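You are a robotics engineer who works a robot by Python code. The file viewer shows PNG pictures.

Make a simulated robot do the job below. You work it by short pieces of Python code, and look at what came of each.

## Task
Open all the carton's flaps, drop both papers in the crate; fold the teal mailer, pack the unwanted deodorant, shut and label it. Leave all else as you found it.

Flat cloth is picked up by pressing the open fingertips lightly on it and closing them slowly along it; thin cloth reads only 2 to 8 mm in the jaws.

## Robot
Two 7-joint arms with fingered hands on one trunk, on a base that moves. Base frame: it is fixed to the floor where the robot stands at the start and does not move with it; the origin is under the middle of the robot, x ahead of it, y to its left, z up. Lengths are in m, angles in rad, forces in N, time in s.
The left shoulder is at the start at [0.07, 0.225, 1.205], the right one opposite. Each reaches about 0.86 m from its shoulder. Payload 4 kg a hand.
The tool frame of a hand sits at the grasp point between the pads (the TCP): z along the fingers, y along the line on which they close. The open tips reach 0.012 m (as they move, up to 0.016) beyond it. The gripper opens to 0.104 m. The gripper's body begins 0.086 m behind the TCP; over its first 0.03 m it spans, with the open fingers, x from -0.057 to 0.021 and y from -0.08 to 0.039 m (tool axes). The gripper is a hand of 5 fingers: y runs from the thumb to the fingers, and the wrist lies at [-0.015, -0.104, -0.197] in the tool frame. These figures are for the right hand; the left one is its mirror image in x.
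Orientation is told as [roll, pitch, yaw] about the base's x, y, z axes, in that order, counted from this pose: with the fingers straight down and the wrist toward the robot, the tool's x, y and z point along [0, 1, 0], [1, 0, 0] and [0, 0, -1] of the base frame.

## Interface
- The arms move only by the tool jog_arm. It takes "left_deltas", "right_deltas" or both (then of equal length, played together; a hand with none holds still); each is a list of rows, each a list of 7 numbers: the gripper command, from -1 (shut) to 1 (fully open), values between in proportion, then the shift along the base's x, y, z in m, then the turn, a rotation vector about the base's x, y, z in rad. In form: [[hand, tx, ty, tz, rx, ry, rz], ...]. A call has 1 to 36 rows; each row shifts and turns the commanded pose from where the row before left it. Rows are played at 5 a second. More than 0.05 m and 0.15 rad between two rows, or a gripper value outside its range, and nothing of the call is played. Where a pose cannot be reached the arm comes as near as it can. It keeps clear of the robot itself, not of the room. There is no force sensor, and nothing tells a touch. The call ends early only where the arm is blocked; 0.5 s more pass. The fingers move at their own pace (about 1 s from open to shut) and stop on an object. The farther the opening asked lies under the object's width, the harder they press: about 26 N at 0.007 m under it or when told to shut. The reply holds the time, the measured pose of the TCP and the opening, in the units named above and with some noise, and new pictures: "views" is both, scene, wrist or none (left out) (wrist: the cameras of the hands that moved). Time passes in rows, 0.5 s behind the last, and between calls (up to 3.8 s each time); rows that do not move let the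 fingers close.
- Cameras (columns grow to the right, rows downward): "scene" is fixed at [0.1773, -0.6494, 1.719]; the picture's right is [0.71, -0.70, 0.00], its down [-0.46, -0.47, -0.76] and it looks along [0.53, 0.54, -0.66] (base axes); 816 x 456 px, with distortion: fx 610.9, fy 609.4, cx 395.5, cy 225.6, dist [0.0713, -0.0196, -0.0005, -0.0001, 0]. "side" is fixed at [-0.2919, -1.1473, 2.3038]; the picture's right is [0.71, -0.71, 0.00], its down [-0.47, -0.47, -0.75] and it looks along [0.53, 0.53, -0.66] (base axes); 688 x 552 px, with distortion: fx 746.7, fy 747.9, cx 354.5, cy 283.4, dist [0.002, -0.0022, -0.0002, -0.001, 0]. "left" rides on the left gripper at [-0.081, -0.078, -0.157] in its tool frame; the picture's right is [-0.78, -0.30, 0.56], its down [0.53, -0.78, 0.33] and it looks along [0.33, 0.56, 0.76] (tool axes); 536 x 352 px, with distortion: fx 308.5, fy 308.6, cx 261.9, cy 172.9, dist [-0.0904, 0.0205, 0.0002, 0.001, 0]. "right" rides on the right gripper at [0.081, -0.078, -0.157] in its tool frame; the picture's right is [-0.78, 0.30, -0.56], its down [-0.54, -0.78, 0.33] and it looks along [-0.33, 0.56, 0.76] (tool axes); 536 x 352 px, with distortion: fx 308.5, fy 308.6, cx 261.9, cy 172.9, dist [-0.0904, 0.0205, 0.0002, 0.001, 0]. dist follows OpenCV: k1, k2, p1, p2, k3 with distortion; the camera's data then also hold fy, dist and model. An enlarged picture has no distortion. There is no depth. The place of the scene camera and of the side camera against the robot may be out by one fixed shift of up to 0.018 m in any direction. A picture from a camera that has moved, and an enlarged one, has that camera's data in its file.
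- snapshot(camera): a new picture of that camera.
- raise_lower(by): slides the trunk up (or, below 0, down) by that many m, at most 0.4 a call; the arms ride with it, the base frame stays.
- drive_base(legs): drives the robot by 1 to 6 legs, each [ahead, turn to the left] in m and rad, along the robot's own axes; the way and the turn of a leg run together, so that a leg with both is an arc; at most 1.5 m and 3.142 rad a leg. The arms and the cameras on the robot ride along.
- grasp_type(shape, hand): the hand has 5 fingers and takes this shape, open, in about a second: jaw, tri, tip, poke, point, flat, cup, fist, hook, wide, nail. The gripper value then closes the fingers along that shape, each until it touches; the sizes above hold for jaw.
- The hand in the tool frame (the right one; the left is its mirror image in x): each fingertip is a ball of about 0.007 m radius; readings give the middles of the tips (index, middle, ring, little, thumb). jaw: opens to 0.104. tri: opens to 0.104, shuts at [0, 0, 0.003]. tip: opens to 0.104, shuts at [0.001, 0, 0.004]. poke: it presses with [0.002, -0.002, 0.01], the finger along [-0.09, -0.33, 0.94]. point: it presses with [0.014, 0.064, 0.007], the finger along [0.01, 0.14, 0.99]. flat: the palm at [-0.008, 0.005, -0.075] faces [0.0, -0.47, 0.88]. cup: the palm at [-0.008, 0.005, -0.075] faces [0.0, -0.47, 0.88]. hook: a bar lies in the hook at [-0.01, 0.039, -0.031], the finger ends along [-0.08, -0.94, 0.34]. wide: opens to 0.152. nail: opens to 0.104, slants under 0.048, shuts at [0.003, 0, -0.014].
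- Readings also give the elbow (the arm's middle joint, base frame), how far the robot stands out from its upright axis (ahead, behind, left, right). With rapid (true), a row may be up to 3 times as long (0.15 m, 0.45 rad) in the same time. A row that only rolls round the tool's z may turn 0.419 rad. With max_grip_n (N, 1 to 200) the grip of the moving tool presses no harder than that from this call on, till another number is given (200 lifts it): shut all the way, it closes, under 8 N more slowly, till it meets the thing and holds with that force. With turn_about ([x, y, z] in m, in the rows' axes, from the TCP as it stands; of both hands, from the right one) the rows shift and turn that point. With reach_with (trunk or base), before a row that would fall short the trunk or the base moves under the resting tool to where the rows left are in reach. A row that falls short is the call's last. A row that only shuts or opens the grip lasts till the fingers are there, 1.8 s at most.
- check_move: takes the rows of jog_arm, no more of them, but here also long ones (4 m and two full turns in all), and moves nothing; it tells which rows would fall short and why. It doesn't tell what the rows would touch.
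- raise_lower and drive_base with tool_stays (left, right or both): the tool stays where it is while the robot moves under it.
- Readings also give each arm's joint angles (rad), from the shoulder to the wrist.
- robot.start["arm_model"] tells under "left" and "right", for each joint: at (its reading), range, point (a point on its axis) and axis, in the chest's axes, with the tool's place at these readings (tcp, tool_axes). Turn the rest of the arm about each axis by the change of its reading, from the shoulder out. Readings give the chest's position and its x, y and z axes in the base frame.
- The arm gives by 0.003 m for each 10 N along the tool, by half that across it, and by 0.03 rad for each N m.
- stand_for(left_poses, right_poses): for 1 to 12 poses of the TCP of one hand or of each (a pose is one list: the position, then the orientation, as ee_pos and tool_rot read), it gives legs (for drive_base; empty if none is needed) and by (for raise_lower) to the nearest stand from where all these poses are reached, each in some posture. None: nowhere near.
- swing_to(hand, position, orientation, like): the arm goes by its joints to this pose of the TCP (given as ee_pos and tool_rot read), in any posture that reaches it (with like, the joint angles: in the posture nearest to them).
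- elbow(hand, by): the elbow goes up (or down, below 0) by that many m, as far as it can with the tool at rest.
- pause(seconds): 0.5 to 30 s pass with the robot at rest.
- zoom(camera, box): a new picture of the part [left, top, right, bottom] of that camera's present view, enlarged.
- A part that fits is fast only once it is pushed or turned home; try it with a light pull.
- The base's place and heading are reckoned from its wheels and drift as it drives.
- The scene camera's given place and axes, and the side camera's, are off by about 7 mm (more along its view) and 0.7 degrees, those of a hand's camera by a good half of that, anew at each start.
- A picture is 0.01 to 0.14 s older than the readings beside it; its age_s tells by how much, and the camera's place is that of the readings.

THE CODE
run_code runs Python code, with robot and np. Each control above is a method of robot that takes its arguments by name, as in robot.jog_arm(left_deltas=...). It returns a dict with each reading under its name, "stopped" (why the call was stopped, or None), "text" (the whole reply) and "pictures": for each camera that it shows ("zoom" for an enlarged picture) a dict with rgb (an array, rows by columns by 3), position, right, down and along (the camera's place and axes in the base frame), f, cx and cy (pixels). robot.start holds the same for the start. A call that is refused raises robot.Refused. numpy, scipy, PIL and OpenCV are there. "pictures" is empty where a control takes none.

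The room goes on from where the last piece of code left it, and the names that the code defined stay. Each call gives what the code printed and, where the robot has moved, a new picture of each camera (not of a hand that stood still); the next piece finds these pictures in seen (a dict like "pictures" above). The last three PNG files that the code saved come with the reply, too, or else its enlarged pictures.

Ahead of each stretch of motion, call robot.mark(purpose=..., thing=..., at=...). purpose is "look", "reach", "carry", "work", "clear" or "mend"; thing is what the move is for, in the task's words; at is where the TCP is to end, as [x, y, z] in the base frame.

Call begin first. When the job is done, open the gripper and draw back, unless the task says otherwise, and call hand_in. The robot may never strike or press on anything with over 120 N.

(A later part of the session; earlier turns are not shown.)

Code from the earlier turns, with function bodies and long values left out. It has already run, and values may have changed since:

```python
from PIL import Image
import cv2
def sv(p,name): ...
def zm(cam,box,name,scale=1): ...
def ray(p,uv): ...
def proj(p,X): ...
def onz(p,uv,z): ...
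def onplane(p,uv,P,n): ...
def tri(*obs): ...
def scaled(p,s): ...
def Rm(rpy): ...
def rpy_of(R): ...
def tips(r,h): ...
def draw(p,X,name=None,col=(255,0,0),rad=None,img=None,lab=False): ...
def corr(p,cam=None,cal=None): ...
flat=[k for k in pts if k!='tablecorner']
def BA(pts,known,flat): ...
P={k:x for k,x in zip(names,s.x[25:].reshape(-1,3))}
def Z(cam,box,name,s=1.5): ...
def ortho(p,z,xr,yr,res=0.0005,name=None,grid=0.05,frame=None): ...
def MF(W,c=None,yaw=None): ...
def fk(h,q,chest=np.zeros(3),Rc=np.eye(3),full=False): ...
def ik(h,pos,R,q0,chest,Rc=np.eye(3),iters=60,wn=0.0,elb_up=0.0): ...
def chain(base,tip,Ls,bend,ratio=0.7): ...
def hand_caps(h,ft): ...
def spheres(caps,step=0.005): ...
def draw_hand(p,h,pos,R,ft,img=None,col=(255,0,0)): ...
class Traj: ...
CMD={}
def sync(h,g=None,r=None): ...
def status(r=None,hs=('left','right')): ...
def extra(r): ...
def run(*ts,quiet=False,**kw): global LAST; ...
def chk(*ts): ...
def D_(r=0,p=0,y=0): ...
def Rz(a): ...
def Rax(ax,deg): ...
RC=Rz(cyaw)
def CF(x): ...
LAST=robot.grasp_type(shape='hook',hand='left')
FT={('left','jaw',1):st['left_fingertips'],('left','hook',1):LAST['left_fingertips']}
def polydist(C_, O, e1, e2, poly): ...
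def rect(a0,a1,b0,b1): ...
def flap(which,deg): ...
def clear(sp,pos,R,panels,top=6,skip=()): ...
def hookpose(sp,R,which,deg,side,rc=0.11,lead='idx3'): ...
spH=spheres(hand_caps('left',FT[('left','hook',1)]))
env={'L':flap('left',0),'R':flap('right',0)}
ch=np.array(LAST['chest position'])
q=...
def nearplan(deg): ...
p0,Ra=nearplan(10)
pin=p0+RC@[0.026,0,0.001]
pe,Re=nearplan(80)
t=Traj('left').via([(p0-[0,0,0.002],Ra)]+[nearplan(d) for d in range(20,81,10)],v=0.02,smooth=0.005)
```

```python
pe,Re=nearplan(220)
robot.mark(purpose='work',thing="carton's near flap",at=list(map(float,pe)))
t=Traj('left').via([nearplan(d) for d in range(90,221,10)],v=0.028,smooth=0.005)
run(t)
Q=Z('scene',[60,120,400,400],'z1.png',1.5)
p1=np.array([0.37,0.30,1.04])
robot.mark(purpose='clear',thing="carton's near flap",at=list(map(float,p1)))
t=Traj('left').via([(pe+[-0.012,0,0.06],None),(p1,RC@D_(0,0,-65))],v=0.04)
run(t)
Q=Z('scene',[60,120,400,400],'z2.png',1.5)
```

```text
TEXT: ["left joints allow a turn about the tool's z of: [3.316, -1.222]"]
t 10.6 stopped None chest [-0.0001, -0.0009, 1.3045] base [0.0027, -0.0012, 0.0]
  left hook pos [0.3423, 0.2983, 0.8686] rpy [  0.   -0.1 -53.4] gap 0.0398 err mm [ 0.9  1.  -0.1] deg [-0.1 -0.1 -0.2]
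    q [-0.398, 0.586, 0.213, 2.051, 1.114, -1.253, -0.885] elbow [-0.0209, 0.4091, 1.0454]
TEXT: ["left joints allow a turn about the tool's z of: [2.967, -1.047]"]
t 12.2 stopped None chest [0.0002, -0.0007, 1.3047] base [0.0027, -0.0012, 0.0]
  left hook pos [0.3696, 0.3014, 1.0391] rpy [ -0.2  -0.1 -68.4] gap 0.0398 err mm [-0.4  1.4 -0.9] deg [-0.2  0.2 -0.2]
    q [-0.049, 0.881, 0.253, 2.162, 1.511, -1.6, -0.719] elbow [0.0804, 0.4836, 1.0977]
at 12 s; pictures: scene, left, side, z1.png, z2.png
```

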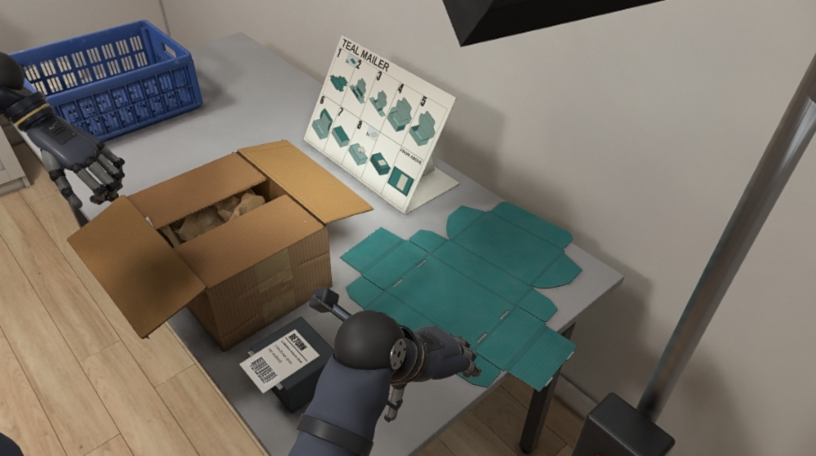

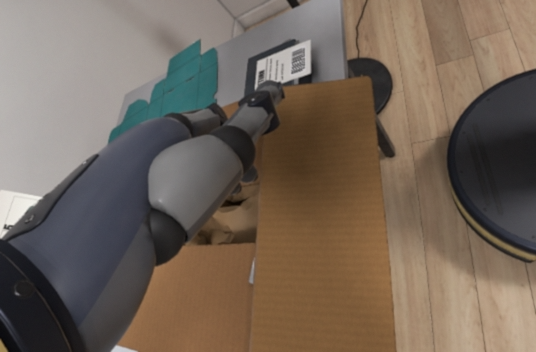

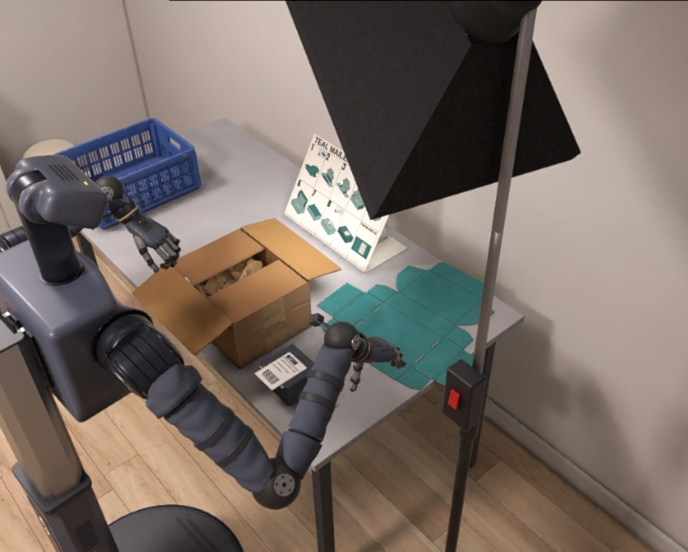

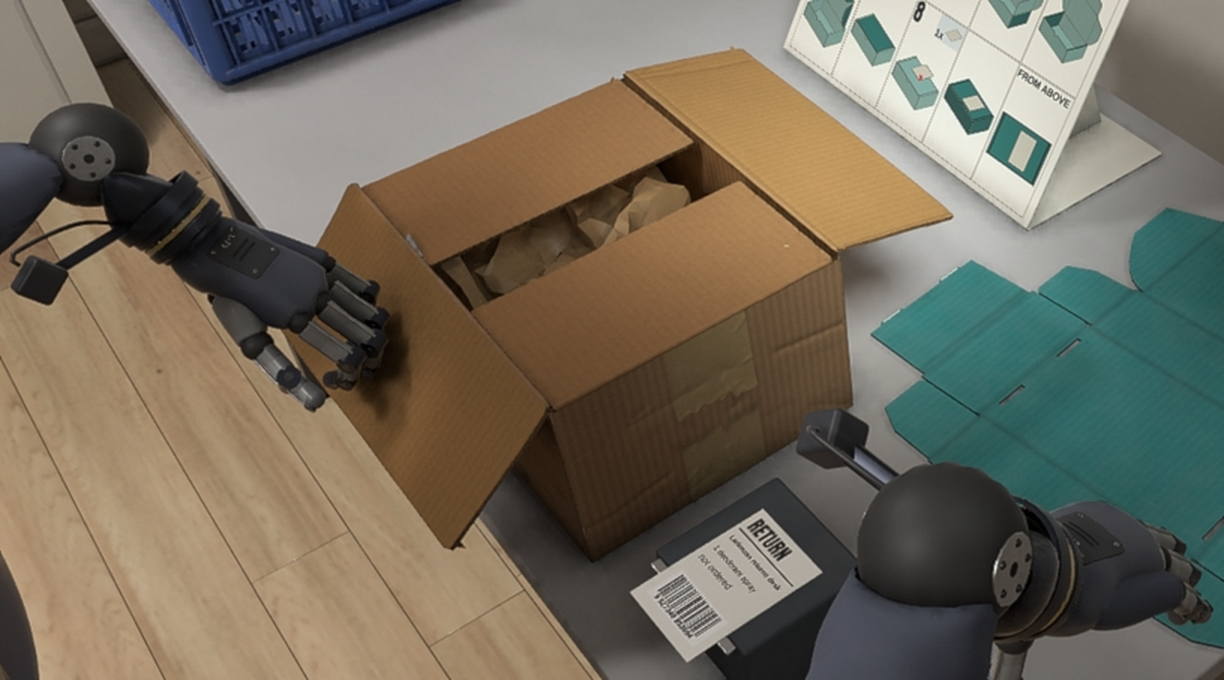

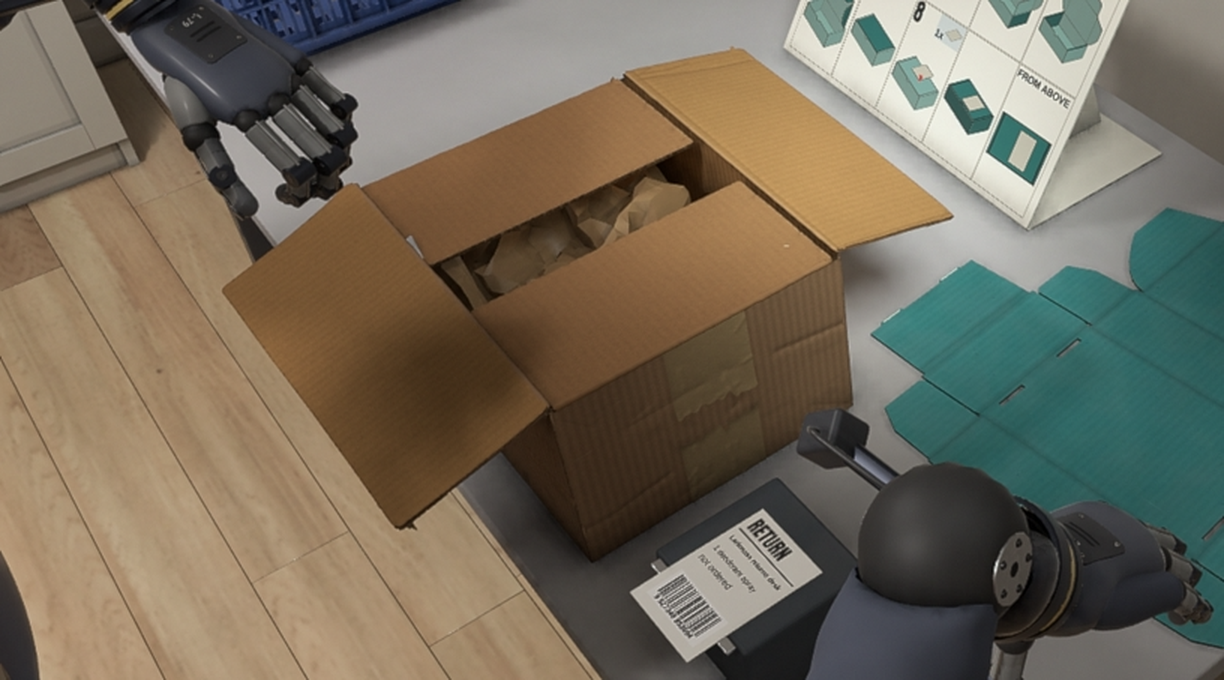

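```python
def fitflap(p,uv,which,side,L=0.128):
    best=min(((np.linalg.norm(proj(p,(lambda f:f[0]+f[1]*L+f[2]*side)(flap(which,d)))[0]-uv),d) for d in np.arange(-20,270,0.5))); return best
print(fitflap(Q,(403,527),'near',-0.162),fitflap(Q,(450,547),'near',-0.162))
Lp=corr(seen['left'],'left')
for z in (0.2,0.25,0.3): 
    pp=np.array([onz(Lp,uv,z) for uv in [(448,150),(455,185),(490,228),(535,255),(470,103),(520,72)]]); print(z,np.linalg.norm(pp[:,:2],axis=1))
Sd=corr(seen['side'],'side'); print('leg',[onplane(Sd,uv,[0,-0.27,0],[0,1,0]) for uv in [(315,480),(330,470)]], onz(Lp,(388,153),0))
def Rhook(which,r,p,y):
    base={'left':-90,'right':90}[which]; return RC@D_(r,p,base+y)
def innerpose(sp,ft,R,which,deg,side,eng,gap=0.003):
    O,e1,e2,_=flap(which,deg); n=np.cross(e1,e2); T_=np.array(ft)[:4]@R.T
    i=np.argmin(T_@e1+(-1.0)*np.sin(np.radians(min(deg,90)))*0*(T_@n)) if deg<45 else np.argmax(T_@n)
    return i,T_
res=[]
for r in (-20,-10,0,10):
  for p in (-30,-20,-10,0):
    for y in (-30,-20,-10,0,10,20,30):
        R=Rhook('left',r,p,y); T_=np.array(FT[('left','hook',1)])[:4]@R.T
        O,e1,e2,_=flap('left',0); i=int(np.argmin(T_@e1)); worst=[]
        for deg,rc,off in [(0,0.140,0.012),(0,0.119,0.013),(20,0.118,0.012),(45,0.116,0.011),(70,0.114,0.009),(90,0.113,0.009)]:
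            O,e1,e2,_=flap('left',deg); n=np.cross(e1,e2); pos=O+e1*rc-n*off-T_[i]
            c=clear(spH,pos,R,{'L':flap('left',deg),'R':flap('right',0)},8)
            c=[x for x in c if not (x[1]=='L' and x[2].endswith('-') and x[2][:-2] in('idx','mid','ring','lit') and rc<0.13)]
            worst.append(c[0])
        res.append((min(worst),(r,p,y),i))
res.sort(reverse=True)
for x in res[:14]: print(x)
```

```text
(np.float64(8.530282634707715), np.float64(198.0)) (np.float64(6.88058911423494), np.float64(221.5))
0.2 [0.2648 0.2521 0.2478 0.2613 0.282  0.2965]
0.25 [0.2586 0.2547 0.2567 0.2696 0.2612 0.2645]
0.3 [0.2541 0.2582 0.2658 0.278  0.2424 0.2335]
leg [array([ 0.3936, -0.27  ,  0.6485]), array([ 0.4456, -0.27  ,  0.6388])] [ 0.4557 -0.2315  0.    ]
Traceback (most recent call last):
  File "code19", line 25, in <module>
    worst.append(c[0])
                 ~^^^
IndexError: list index out of range
at 12 s; pictures: none, as the robot has not moved
```

```python
res=[]
for r in (-20,-10,0,10):
  for p in (-30,-20,-10,0):
    for y in (-30,-20,-10,0,10,20,30):
        R=Rhook('left',r,p,y); T_=np.array(FT[('left','hook',1)])[:4]@R.T
        O,e1,e2,_=flap('left',0); i=int(np.argmin(T_@e1)); worst=[]
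        for deg,rc,off in [(0,0.140,0.012),(0,0.119,0.013),(20,0.118,0.012),(45,0.116,0.011),(70,0.114,0.009),(90,0.113,0.009)]:
            O,e1,e2,_=flap('left',deg); n=np.cross(e1,e2); pos=O+e1*rc-n*off-T_[i]
            c=clear(spH,pos,R,{'L':flap('left',deg),'R':flap('right',0)},40)
            c=[x for x in c if not (x[1]=='L' and x[2].endswith('-') and x[2][:-2] in('idx','mid','ring','lit') and x[2][-2]!='1' and rc<0.13)]
            worst.append(c[0])
        res.append((min(worst),(r,p,y),i))
res.sort(reverse=True)
for x in res[:18]: print(x)
```

```text
((8.8, 'L', 'idx3-'), (-10, 0, -20), 0)
((8.8, 'L', 'idx3-'), (-10, 0, -30), 0)
((8.8, 'L', 'idx3-'), (-20, 0, -20), 0)
((8.8, 'L', 'idx3-'), (-20, -10, -20), 0)
((8.8, 'L', 'idx3-'), (-20, -10, -30), 0)
((8.8, 'L', 'idx3-'), (-20, -20, -30), 0)
((8.3, 'L', 'lit1+'), (-10, -10, -10), 3)
((8.1, 'L', 'lit1+'), (-10, -10, 0), 3)
((8.0, 'L', 'lit1+'), (-10, 0, 0), 3)
((7.8, 'L', 'lit1+'), (-10, -10, 10), 3)
((7.4, 'L', 'lit1+'), (-10, 0, 10), 3)
((7.2, 'L', 'lit1+'), (-20, 0, 0), 3)
((6.8, 'L', 'th3+'), (-10, 0, -10), 3)
((6.7, 'L', 'ring2+'), (0, -20, -30), 0)
((6.6, 'R', 'lit1+'), (-20, 0, -30), 0)
((6.6, 'L', 'lit1+'), (-20, -10, 10), 3)
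((6.0, 'L', 'lit1+'), (-20, 0, 10), 3)
((6.0, 'L', 'lit1+'), (-20, -20, -20), 0)
at 12 s; pictures: none, as the robot has not moved
```

```python
robot.mark(purpose='reach',thing="carton's inner flaps",at=[0.62,0.30,1.04])
LAST=robot.drive_base(legs=[[0.25,0.0]]); extra(LAST)
LAST=robot.grasp_type(shape='hook',hand='right'); extra(LAST)
FT[('right','hook',1)]=LAST['right_fingertips']; print(LAST['right_fingertips'])
def tcp_from_cam(h,n=6):
    ps=[];Ms=[]
    for i in range(n):
        r=robot.snapshot(camera=h); p=r['pictures'][h]; ps.append(p['position']); Ms.append(np.stack([p['right'],p['down'],p['along']],1))
    return np.array(ps),np.array(Ms),r
ps,Ms,r=tcp_from_cam('left'); print(ps,r.keys())
sync('left');sync('right');status()
```

```text
[[0.0082, 0.0342, -0.016], [-0.01, 0.0382, -0.0103], [-0.0285, 0.0337, -0.0142], [-0.0479, 0.0252, -0.0266], [0.0485, 0.0491, -0.042]]
[[0.515  0.3434 1.197 ]
 [0.515  0.3434 1.197 ]
 [0.515  0.3434 1.197 ]
 [0.515  0.3434 1.197 ]
 [0.515  0.3434 1.197 ]
 [0.515  0.3434 1.197 ]] dict_keys(['stopped', 'text', 'taken', 'pictures'])
t 16.0 stopped None chest [0.2505, -0.0005, 1.3055] base [0.2486, -0.004, 0.006]
  left hook pos [0.6179, 0.3024, 1.0394] rpy [ -0.1  -0.1 -68. ] gap 0.0398 err mm [0. 0. 0.] deg [0. 0. 0.]
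    q [-0.051, 0.88, 0.253, 2.166, 1.506, -1.597, -0.717] elbow [0.3264, 0.484, 1.0986]
  right hook pos [0.7806, -0.3376, 1.0039] rpy [0.1 0.  0.3] gap 0.0403 err mm [0. 0. 0.] deg [0. 0. 0.]
    q [0.283, 0.771, -0.147, 1.953, 0.646, -1.407, 0.37] elbow [0.4073, -0.4536, 1.0828]
at 16 s; pictures: scene, right, left, side
```

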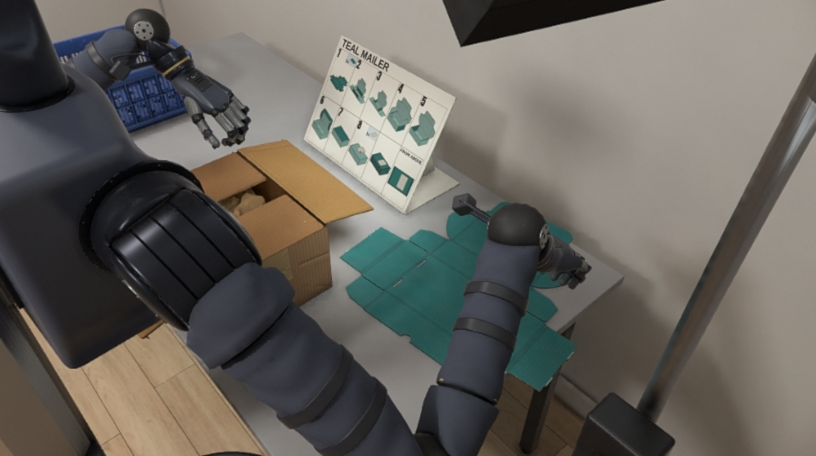

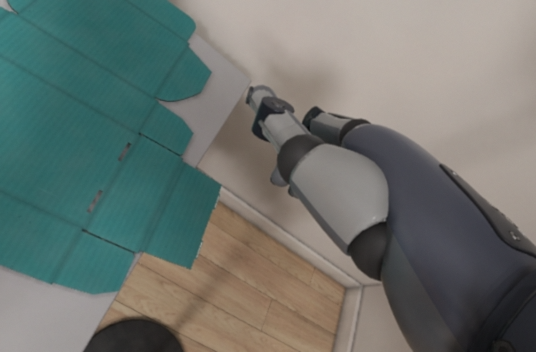

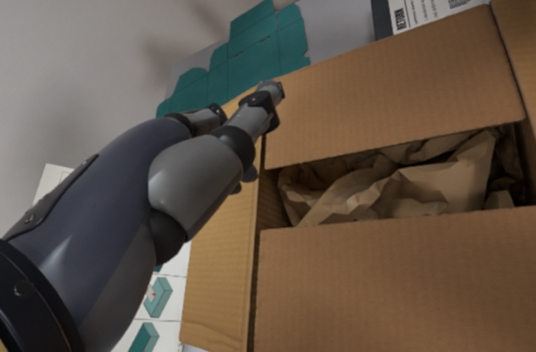

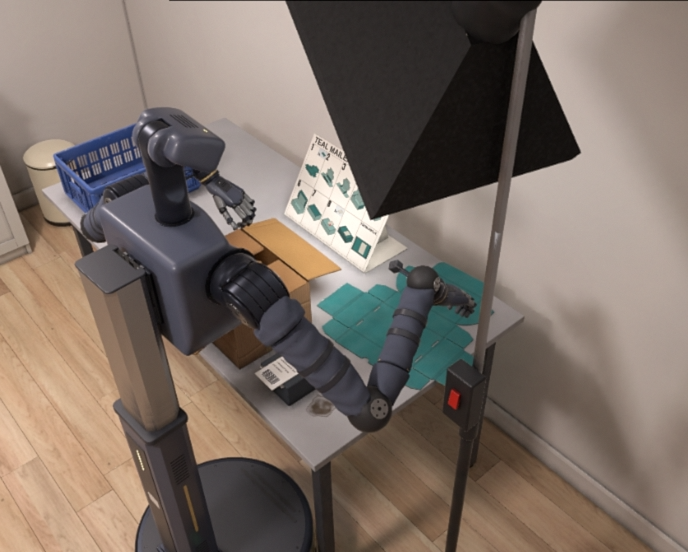

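```python
def cur(cam,s=2.0): return corr(scaled(robot.snapshot(camera=cam)['pictures'][cam],s),cam)
def draw_panel(p,pn,img=None,col=(255,255,0)):
    im=p['rgb'].copy() if img is None else img
    O,e1,e2,poly=pn; V=np.array([O+a*e1+b*e2 for a,b in poly])
    for i in range(len(V)):
        seg=np.linspace(V[i],V[(i+1)%len(V)],14); c=(seg-p['position']); dz=c@p['along']
        ok=(dz>0.02)&(np.hypot(c@p['right'],c@p['down'])<1.35*np.abs(dz))
        uv=proj(p,seg)
        for k in range(13):
            if ok[k] and ok[k+1]: cv2.line(im,tuple(int(x) for x in (uv[k]*16).round()),tuple(int(x) for x in (uv[k+1]*16).round()),col,1,cv2.LINE_AA,4)
    return im
Lp=cur('left'); im=None
for w,d in [('left',0),('right',0),('far',191),('near',198)]: im=draw_panel(Lp,flap(w,d),im)
Image.fromarray(im).save('z1.png')
Rp=cur('right'); draw(Rp,[P[k] for k in flat],'z2.png')
spHR=spheres(hand_caps('right',FT[('right','hook',1)]))
def innerplan(which,deg,rc=None,off=None):
    h=which; sg=1 if h=='left' else -1; sp=spH if h=='left' else spHR
    R=Rhook(which,sg*np.interp(deg,[60,160],[-10,-5]),0,sg*np.interp(deg,[70,200],[-20,0]))
    rc=rc or np.interp(deg,[0,60,100,150,215],[0.118,0.114,0.112,0.108,0.10])
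    side=sg*0.0+(0.01 if h=='left' else 0.0)
    if deg>70: return hookpose(sp,R,which,deg,side,rc=rc),R
    O,e1,e2,_=flap(which,deg); n=np.cross(e1,e2); tip=R@np.array(FT[(h,'hook',1)][0])
    p=O+e1*rc-n*np.interp(deg,[0,60],[0.014,0.009])-tip
    return p+e2*(side-(p-O)@e2),R
for w,sp in (('left',spH),('right',spHR)):
    for deg in (0,20,40,60,80,100,130,160,190,220):
        p,R=innerplan(w,deg); print(w,deg,p,clear(sp,p,R,{'F':flap(w,deg)},4))
```

```text
left 0 [0.5923 0.32   0.893 ] [(-3.4, 'F', 'idx2-'), (0.3, 'F', 'idx3-'), (1.1, 'F', 'lit3-'), (3.8, 'F', 'lit2-')]
left 20 [0.5925 0.3242 0.9353] [(0.4, 'F', 'idx2-'), (3.2, 'F', 'idx3-'), (4.1, 'F', 'lit3-'), (7.6, 'F', 'lit2-')]
left 40 [0.5935 0.3428 0.9729] [(2.5, 'F', 'idx3-'), (4.0, 'F', 'idx2-'), (6.1, 'F', 'lit3-'), (9.4, 'F', 'th3+')]
left 60 [0.5952 0.3731 1.0012] [(0.8, 'F', 'idx3-'), (7.5, 'F', 'idx2-'), (7.6, 'F', 'lit3-'), (8.9, 'F', 'th3+')]
left 80 [0.5973 0.4097 1.0168] [(0.8, 'F', 'idx3-'), (8.3, 'F', 'lit3-'), (9.3, 'F', 'ring3-'), (10.0, 'F', 'th3-')]
left 100 [0.5995 0.4495 1.019 ] [(0.8, 'F', 'idx3-'), (5.7, 'F', 'ring3-'), (7.1, 'F', 'lit3-'), (7.8, 'F', 'mid3-')]
left 130 [0.6025 0.5032 0.9972] [(0.8, 'F', 'ring3-'), (1.0, 'F', 'idx3-'), (1.1, 'F', 'mid3-'), (6.2, 'F', 'lit3-')]
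left 160 [0.6043 0.5358 0.9579] [(0.8, 'F', 'mid3-'), (3.9, 'F', 'ring3-'), (6.7, 'F', 'idx3-'), (12.0, 'F', 'mid2-')]
left 190 [0.6049 0.5459 0.9076] [(0.8, 'F', 'mid3-'), (5.6, 'F', 'mid2-'), (7.7, 'F', 'ring3-'), (8.9, 'F', 'ring2-')]
left 220 [0.6041 0.5321 0.86  ] [(0.8, 'F', 'mid2-'), (2.6, 'F', 'mid3-'), (6.8, 'F', 'ring2-'), (7.6, 'F', 'idx2-')]
right 0 [0.5738 0.1688 0.8918] [(-2.3, 'F', 'idx2-'), (1.4, 'F', 'idx3-'), (4.0, 'F', 'lit3-'), (5.1, 'F', 'lit2-')]
right 20 [0.5736 0.1646 0.9341] [(1.4, 'F', 'idx2-'), (3.9, 'F', 'idx3-'), (6.9, 'F', 'lit3-'), (9.0, 'F', 'lit2-')]
right 40 [0.5725 0.146  0.9718] [(2.5, 'F', 'idx3-'), (5.0, 'F', 'idx2-'), (7.6, 'F', 'th3+'), (9.0, 'F', 'lit3-')]
right 60 [0.5708 0.1157 1.    ] [(0.8, 'F', 'idx3-'), (7.5, 'F', 'th3+'), (8.4, 'F', 'idx2-'), (10.0, 'F', 'lit3-')]
right 80 [0.5688 0.0791 1.0156] [(0.8, 'F', 'idx3-'), (9.4, 'F', 'th3-'), (9.9, 'F', 'lit3-'), (11.3, 'F', 'mid3-')]
right 100 [0.5666 0.0393 1.0179] [(0.8, 'F', 'idx3-'), (7.6, 'F', 'lit3-'), (7.7, 'F', 'mid3-'), (8.6, 'F', 'ring3-')]
right 130 [ 0.5635 -0.0146  0.9959] [(0.8, 'F', 'idx3-'), (1.3, 'F', 'mid3-'), (1.8, 'F', 'ring3-'), (4.9, 'F', 'lit3-')]
right 160 [ 0.5617 -0.0474  0.9558] [(0.8, 'F', 'mid3-'), (2.1, 'F', 'ring3-'), (5.6, 'F', 'idx3-'), (10.0, 'F', 'lit3-')]
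right 190 [ 0.5612 -0.057   0.9051] [(0.8, 'F', 'mid3-'), (3.7, 'F', 'ring3-'), (3.9, 'F', 'mid2-'), (6.1, 'F', 'ring2-')]
right 220 [ 0.5619 -0.0437  0.8592] [(0.8, 'F', 'mid2-'), (2.6, 'F', 'mid3-'), (4.7, 'F', 'ring2-'), (6.5, 'F', 'ring3-')]
at 16 s; pictures: z1.png, z2.png
```

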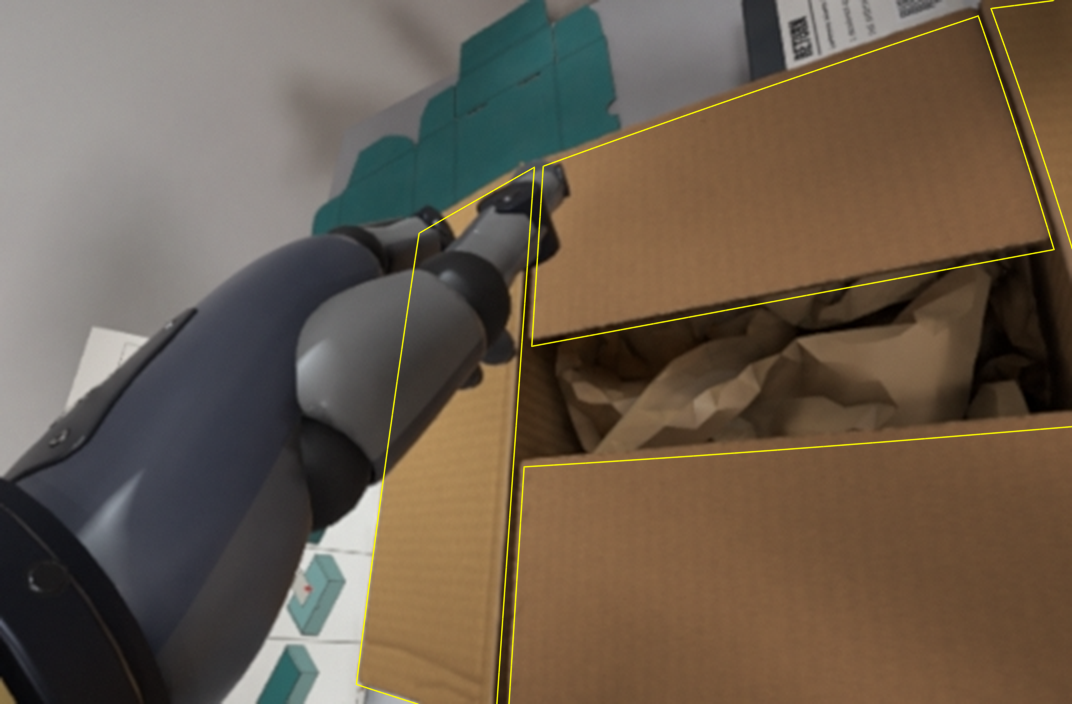

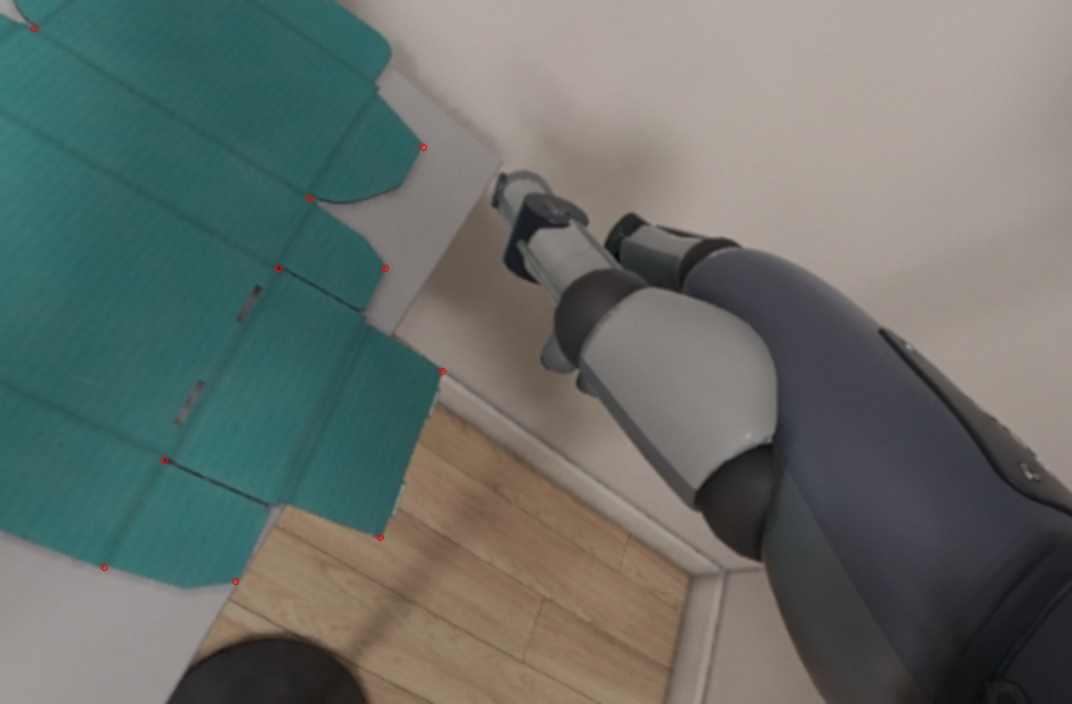

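```python
pL0,RL0=innerplan('left',0); pR0,RR0=innerplan('right',0)
pLin=pL0+RC@[0,-0.028,0.0]; pRin=pR0+RC@[0,0.026,0.0]
pRw=np.array([0.585,0.10,0.975])
tL=Traj('left').hold(4).via([(pLin+[0,0,0.05],RL0),(pLin,RL0)],smooth=0.02,w=0.11)
tR=Traj('right').via([(pRw,RR0)],v=0.04,w=0.13)
print(len(tL),len(tR))
def sim_arm(t,q=None,every=3,pr=True):
    q=np.array(LAST[t.h+'_joint angles']) if q is None else q; ch=np.array(LAST['chest position']); Rc=np.array(LAST['chest axes']).T; out=[]
    for i in range(len(t)+1):
        q,e1,e2,el=ik(t.h,t.p[i],t.R[i],q,ch,Rc); out.append((q,el))
        if pr and (i%every==0 or i==len(t)): print(t.h,i,t.p[i].round(3),q.round(2),round(e1,4),el.round(3))
    return out
tL2=Traj('left',[pLin,RL0,1.]).via([(pL0,RL0)]+[innerplan('left',d) for d in range(10,221,10)],v=0.025,smooth=0.005)
tR2=Traj('right',[pRw,RR0,1.]).hold(3).via([(pRin+[0,0,0.045],RR0),(pRin,RR0)],v=0.03,smooth=0.02).via([(pR0,RR0)]+[innerplan('right',d) for d in range(10,219,10)]+[innerplan('right',218)],v=0.025,smooth=0.005)
print(len(tL2),len(tR2))
def cat(a,b):
    c=Traj(a.h,[a.p[0],a.R[0],a.g[0]]); c.p=a.p+b.p[1:]; c.R=a.R+b.R[1:]; c.g=a.g+b.g[1:]; return c
n=max(len(tL),len(tR)); tL.hold(n-len(tL)); tR.hold(n-len(tR))
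chk(cat(tL,tL2),cat(tR,tR2))
o=sim_arm(cat(tL,tL2),every=5); o=sim_arm(cat(tR,tR2),every=5)
for dz in (0,0.01,0.02,0.03): print(clear(spH,pLin+[0,0,dz],RL0,env,3),clear(spHR,pRin+[0,0,dz],RR0,{'R':flap('right',0)},3))
```

```text
14 16
20 29
check(45 rows, step 2): every row is in reach
left fingertips at the last pose, as now bent (base frame): [[0.597, 0.499, 0.878], [0.614, 0.494, 0.87], [0.633, 0.499, 0.873], [0.653, 0.507, 0.886], [0.557, 0.486, 0.906]]
right fingertips at the last pose, as now bent (base frame): [[0.557, -0.011, 0.878], [0.575, -0.008, 0.871], [0.593, -0.013, 0.873], [0.613, -0.023, 0.885], [0.519, 0.006, 0.908]]
left 0 [0.618 0.302 1.039] [-0.06  0.88  0.26  2.17  1.51 -1.6  -0.72] 0.0 [0.326 0.482 1.098]
left 5 [0.616 0.302 1.033] [-0.04  0.88  0.23  2.14  1.52 -1.61 -0.77] 0.0 [0.328 0.483 1.099]
left 10 [0.598 0.295 0.97 ] [ 0.13  0.87 -0.12  1.92  1.58 -1.79 -1.2 ] 0.0 [0.367 0.476 1.096]
left 15 [0.591 0.292 0.893] [ 0.18  0.79 -0.31  1.74  1.46 -1.81 -1.48] 0.0 [0.379 0.456 1.077]
left 20 [0.593 0.329 0.947] [ 0.2   0.89 -0.22  1.77  1.58 -1.9  -1.46] 0.0 [0.379 0.479 1.103]
left 25 [0.598 0.416 1.018] [ 0.23  1.11 -0.11  1.67  1.78 -1.97 -1.56] 0.0 [0.371 0.52  1.165]
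left 30 [0.604 0.521 0.98 ] [ 0.18  1.15 -0.05  1.3   1.71 -1.93 -1.87] 0.0 [0.362 0.526 1.176]
left 35 [0.604 0.536 0.87 ] [ 0.19  1.01 -0.12  1.02  1.58 -1.74 -2.01] 0.0 [0.372 0.503 1.135]
left 36 [0.604 0.532 0.86 ] [ 0.19  0.99 -0.13  1.02  1.57 -1.73 -2.02] 0.0 [0.372 0.5   1.13 ]
right 0 [ 0.781 -0.338  1.004] [ 0.28  0.77 -0.14  1.95  0.65 -1.4   0.37] 0.0 [ 0.407 -0.453  1.082]
right 5 [ 0.721 -0.205  0.995] [ 0.31  0.72 -0.32  2.1   0.87 -1.41  0.1 ] 0.0 [ 0.417 -0.437  1.071]
right 10 [ 0.656 -0.059  0.986] [ 0.47  0.5  -0.63  2.07  1.02 -1.5  -0.2 ] 0.0 [ 0.47  -0.373  1.05 ]
right 15 [0.591 0.087 0.976] [ 0.63  0.14 -0.93  1.8   1.15 -1.58 -0.51] 0.0 [ 0.526 -0.254  1.047]
right 20 [0.584 0.112 0.97 ] [ 0.65  0.07 -0.97  1.73  1.15 -1.57 -0.55] 0.0 [ 0.529 -0.231  1.049]
right 25 [0.575 0.195 0.903] [ 0.62 -0.12 -1.09  1.4   1.03 -1.38 -0.65] 0.0 [ 0.517 -0.166  1.046]
right 30 [0.573 0.158 0.951] [ 0.64 -0.03 -1.04  1.61  1.08 -1.5  -0.55] 0.0 [ 0.526 -0.196  1.048]
right 35 [0.568 0.062 1.018] [ 0.64  0.19 -0.89  1.99  1.2  -1.66 -0.41] 0.0 [ 0.526 -0.271  1.05 ]
right 40 [ 0.562 -0.042  0.966] [ 0.38  0.54 -0.74  2.2   1.15 -1.51 -0.5 ] 0.0 [ 0.443 -0.382  1.041]
right 45 [ 0.562 -0.045  0.862] [ 0.18  0.55 -0.78  2.03  0.97 -1.25 -0.63] 0.0 [ 0.388 -0.386  1.025]
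[(8.9, 'R', 'ring1+'), (9.6, 'R', 'ring2+'), (12.6, 'R', 'mid1+')] [(13.1, 'R', 'idx3-'), (17.0, 'R', 'th2+'), (17.0, 'R', 'th3+')]
[(10.2, 'L', 'idx3-'), (14.0, 'R', 'ring2+'), (15.0, 'R', 'ring1+')] [(8.3, 'R', 'idx3-'), (19.1, 'R', 'lit3-'), (20.4, 'R', 'mid3-')]
[(10.8, 'L', 'idx3+'), (18.4, 'L', 'ring3-'), (18.4, 'R', 'ring2+')] [(8.9, 'R', 'idx3+'), (17.5, 'R', 'mid3-'), (19.7, 'R', 'lit3+')]
[(15.9, 'L', 'idx3+'), (20.2, 'L', 'ring3+'), (20.3, 'L', 'mid3+')] [(14.4, 'R', 'idx3+'), (18.4, 'R', 'mid3+'), (20.7, 'R', 'ring3+')]
at 16 s; pictures: scene, side
```

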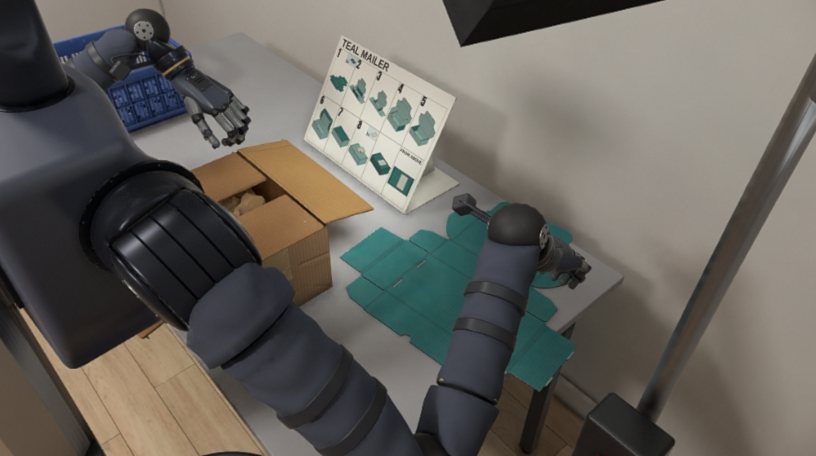

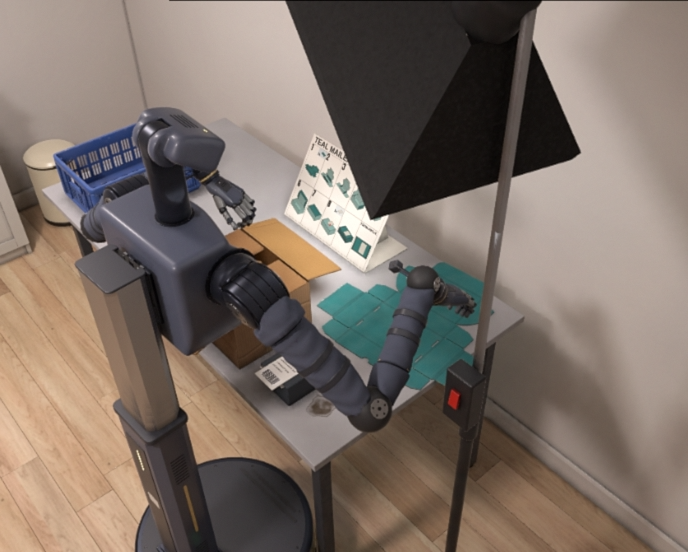

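```python
robot.mark(purpose='reach',thing="carton's inner flaps",at=list(map(float,pLin)))
run(tL,tR)
Lp=cur('left'); im=None
for w,d in [('left',0),('right',0)]: im=draw_panel(Lp,flap(w,d),im)
Image.fromarray(im).save('z1.png')
Rp=cur('right'); im=None
for w,d in [('left',0),('right',0)]: im=draw_panel(Rp,flap(w,d),im)
Image.fromarray(im).save('z2.png')
```

```text
TEXT: ["left joints allow a turn about the tool's z of: [2.094, -3.316]", "right joints allow a turn about the tool's z of: [1.571, -2.443]"]
t 19.7 stopped None chest [0.2503, -0.0002, 1.3058] base [0.2486, -0.004, 0.006]
  left hook pos [0.5913, 0.2933, 0.8935] rpy [  -9.7   -0.2 -113.1] gap 0.0398 err mm [0.6 1.2 0.5] deg [-0.3 -0.2  0.1]
    q [0.241, 0.899, -0.456, 1.733, 1.562, -1.691, -1.48] elbow [0.3867, 0.4759, 1.1037]
  right hook pos [0.5835, 0.1005, 0.975] rpy [ 10.    0.2 106.8] gap 0.04 err mm [-1.5  0.5  0. ] deg [-0.2 -0.1 -0. ]
    q [0.684, 0.122, -1.002, 1.761, 1.199, -1.545, -0.527] elbow [0.5375, -0.2483, 1.0583]
at 21 s; pictures: scene, right, left, side, z1.png, z2.png
```

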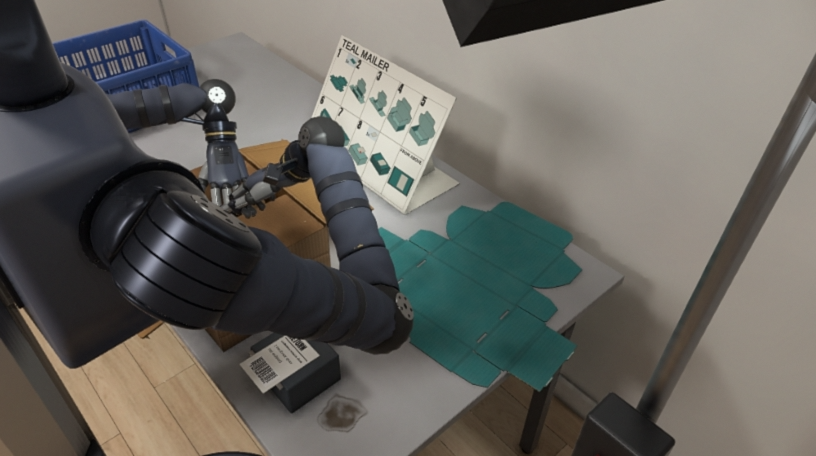

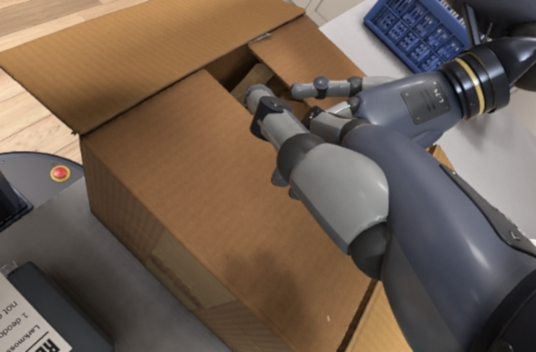

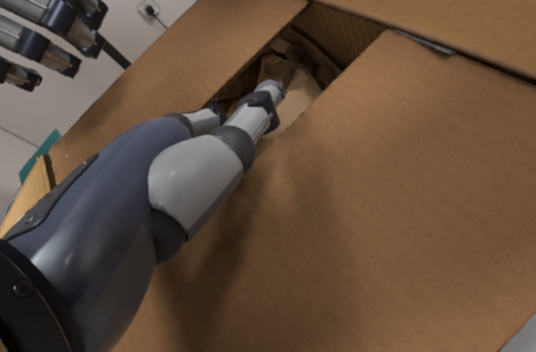

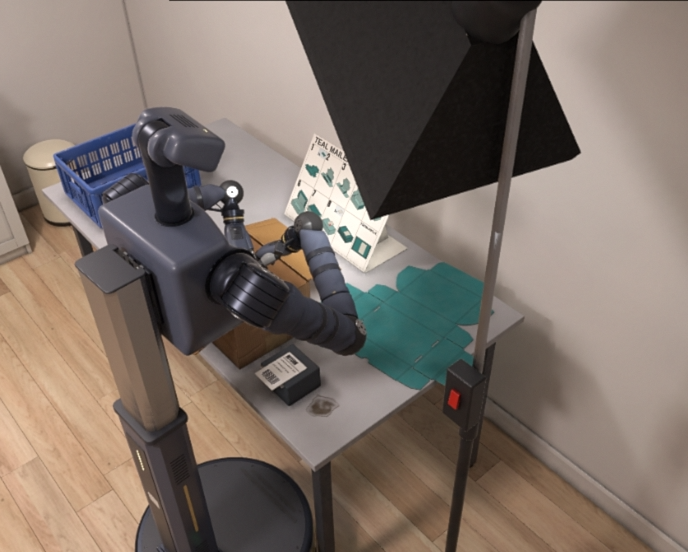

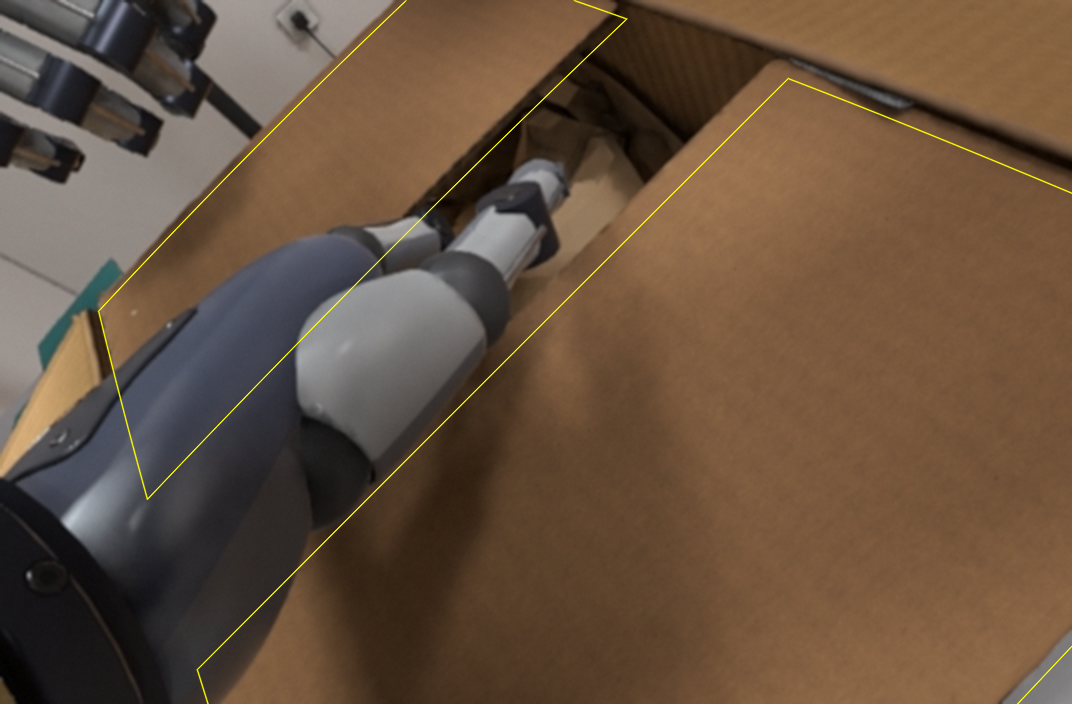

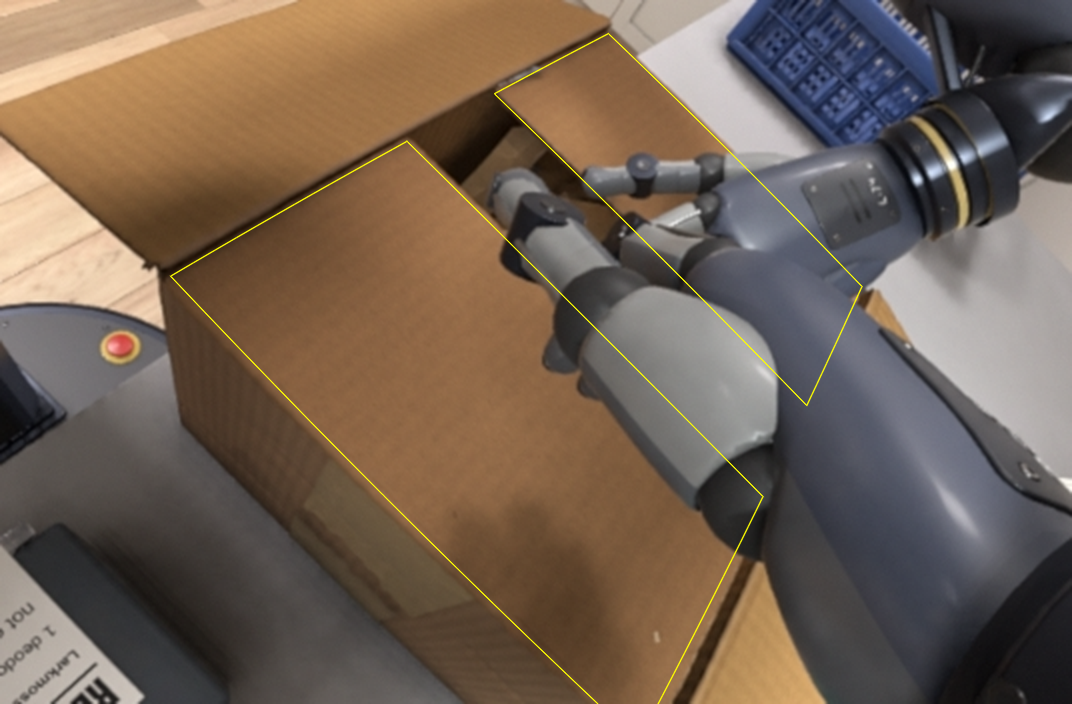

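```python
up=np.array([0,0,0.002])
tL2=Traj('left').via([(pL0+up,RL0)]+[(innerplan('left',d)[0]+up,innerplan('left',d)[1]) for d in range(10,221,10)],v=0.023,smooth=0.005)
tR2=Traj('right').hold(5).via([(pRin+[0,0,0.045],RR0),(pRin+up,RR0)],v=0.03,smooth=0.02).via([(pR0+up,RR0)]+[(innerplan('right',d)[0]+up,innerplan('right',d)[1]) for d in range(10,221,10)],v=0.025,smooth=0.005)
# left comes back up toward the opening while the right finishes
pLe=tL2.p[-1].copy()
tL2.via([(pLe+[0,0.005,0.07],None),(np.array([0.61,0.40,1.04]),RC@D_(0,0,-70))],v=0.035)
print(len(tL2),len(tR2))
robot.mark(purpose='work',thing="carton's inner flaps",at=list(map(float,tR2.p[-1])))
run(tL2,tR2)
```

```text
30 31
TEXT: ["left joints allow a turn about the tool's z of: [2.443, -2.443]", "right joints allow a turn about the tool's z of: [2.443, -3.491]"]
t 27.7 stopped None chest [0.2502, -0.0001, 1.3069] base [0.2486, -0.004, 0.006]
  left hook pos [0.612, 0.4014, 1.0392] rpy [ -0.2  -0.2 -73. ] gap 0.0398 err mm [ 2.   1.4 -0.8] deg [-0.2  0.2  0.2]
    q [-0.501, 1.253, 0.511, 1.918, 1.887, -1.363, -1.133] elbow [0.2896, 0.5413, 1.2163]
  right hook pos [0.562, -0.0453, 0.8618] rpy [ 5.1  0.1 87. ] gap 0.04 err mm [ 0.1 -1.6  0.6] deg [-0.1  0.1  0.2]
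    q [0.475, 0.71, -1.154, 2.021, 1.063, -0.993, -0.456] elbow [0.4499, -0.4265, 1.0779]
at 28 s; pictures: scene, right, left, side
```

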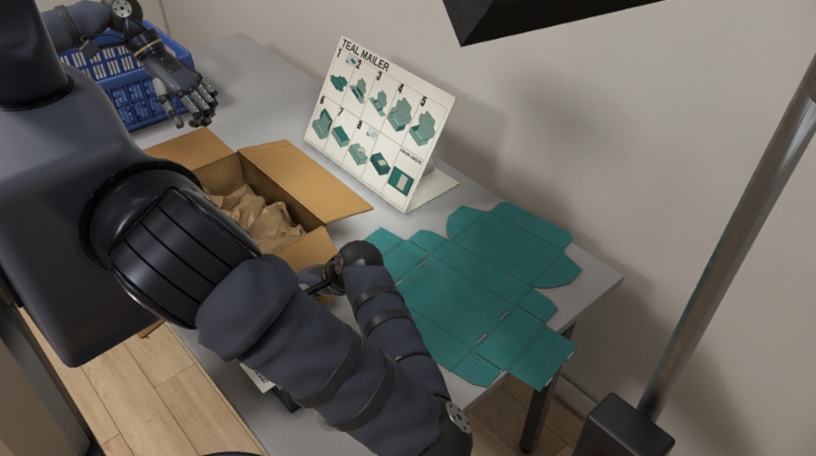

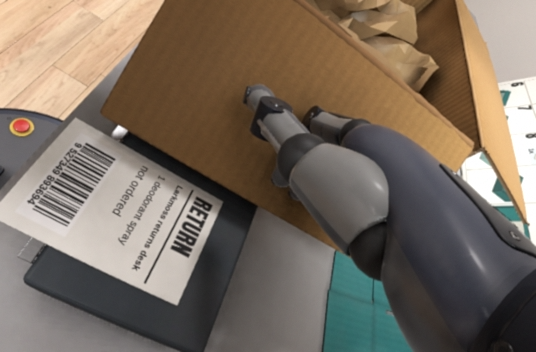

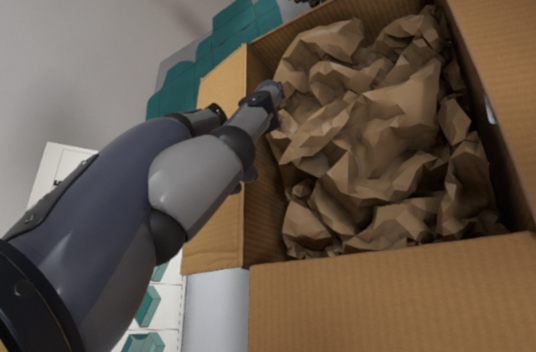

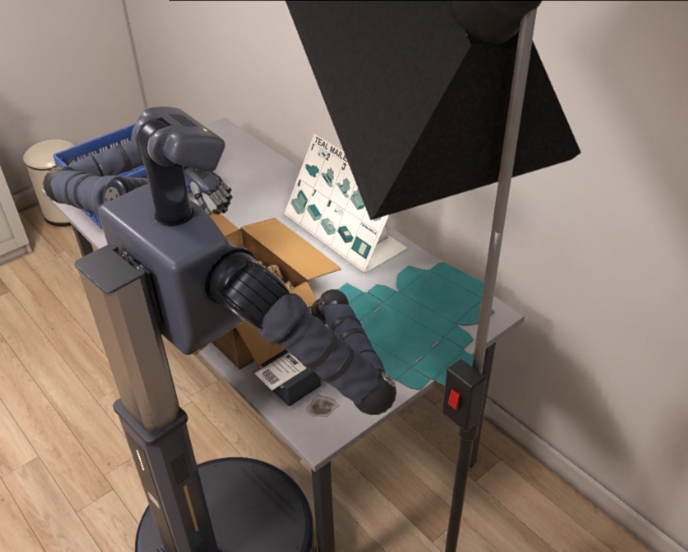

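```python
pe=np.array([0.60,-0.07,1.07])
robot.mark(purpose='clear',thing="carton's right flap",at=list(map(float,pe)))
t=Traj('right').via([(CMD['right'][0]+[0,-0.01,0.07],None),(pe,D_(0,0,65))],v=0.04)
run(t)
robot.mark(purpose='reach',thing="first paper",at=[0.6,0.3,0.9])
LAST=robot.grasp_type(shape='jaw',hand='left')
La=Z('left',[230,0,536,290],'z1.png',2.6)
Ra_=cur('right',2.5); sv(Ra_,'z2.png')
Sa=Z('scene',[180,130,360,270],'z3.png',1.5)
```

```text
TEXT: ["right joints allow a turn about the tool's z of: [0.175, -3.665]"]
t 29.6 stopped None chest [0.2502, -0.0001, 1.3069] base [0.2486, -0.004, 0.006]
  right hook pos [0.5984, -0.0678, 1.0687] rpy [ 0.1  0.  65. ] gap 0.04 err mm [-1.6  2.2 -1.3] deg [ 0.   0.1 -0. ]
    q [0.77, 0.782, -0.874, 2.443, 1.094, -1.388, 0.244] elbow [0.5016, -0.4453, 1.1392]
at 31 s; pictures: scene, right, left, side, z1.png, z2.png, z3.png
```

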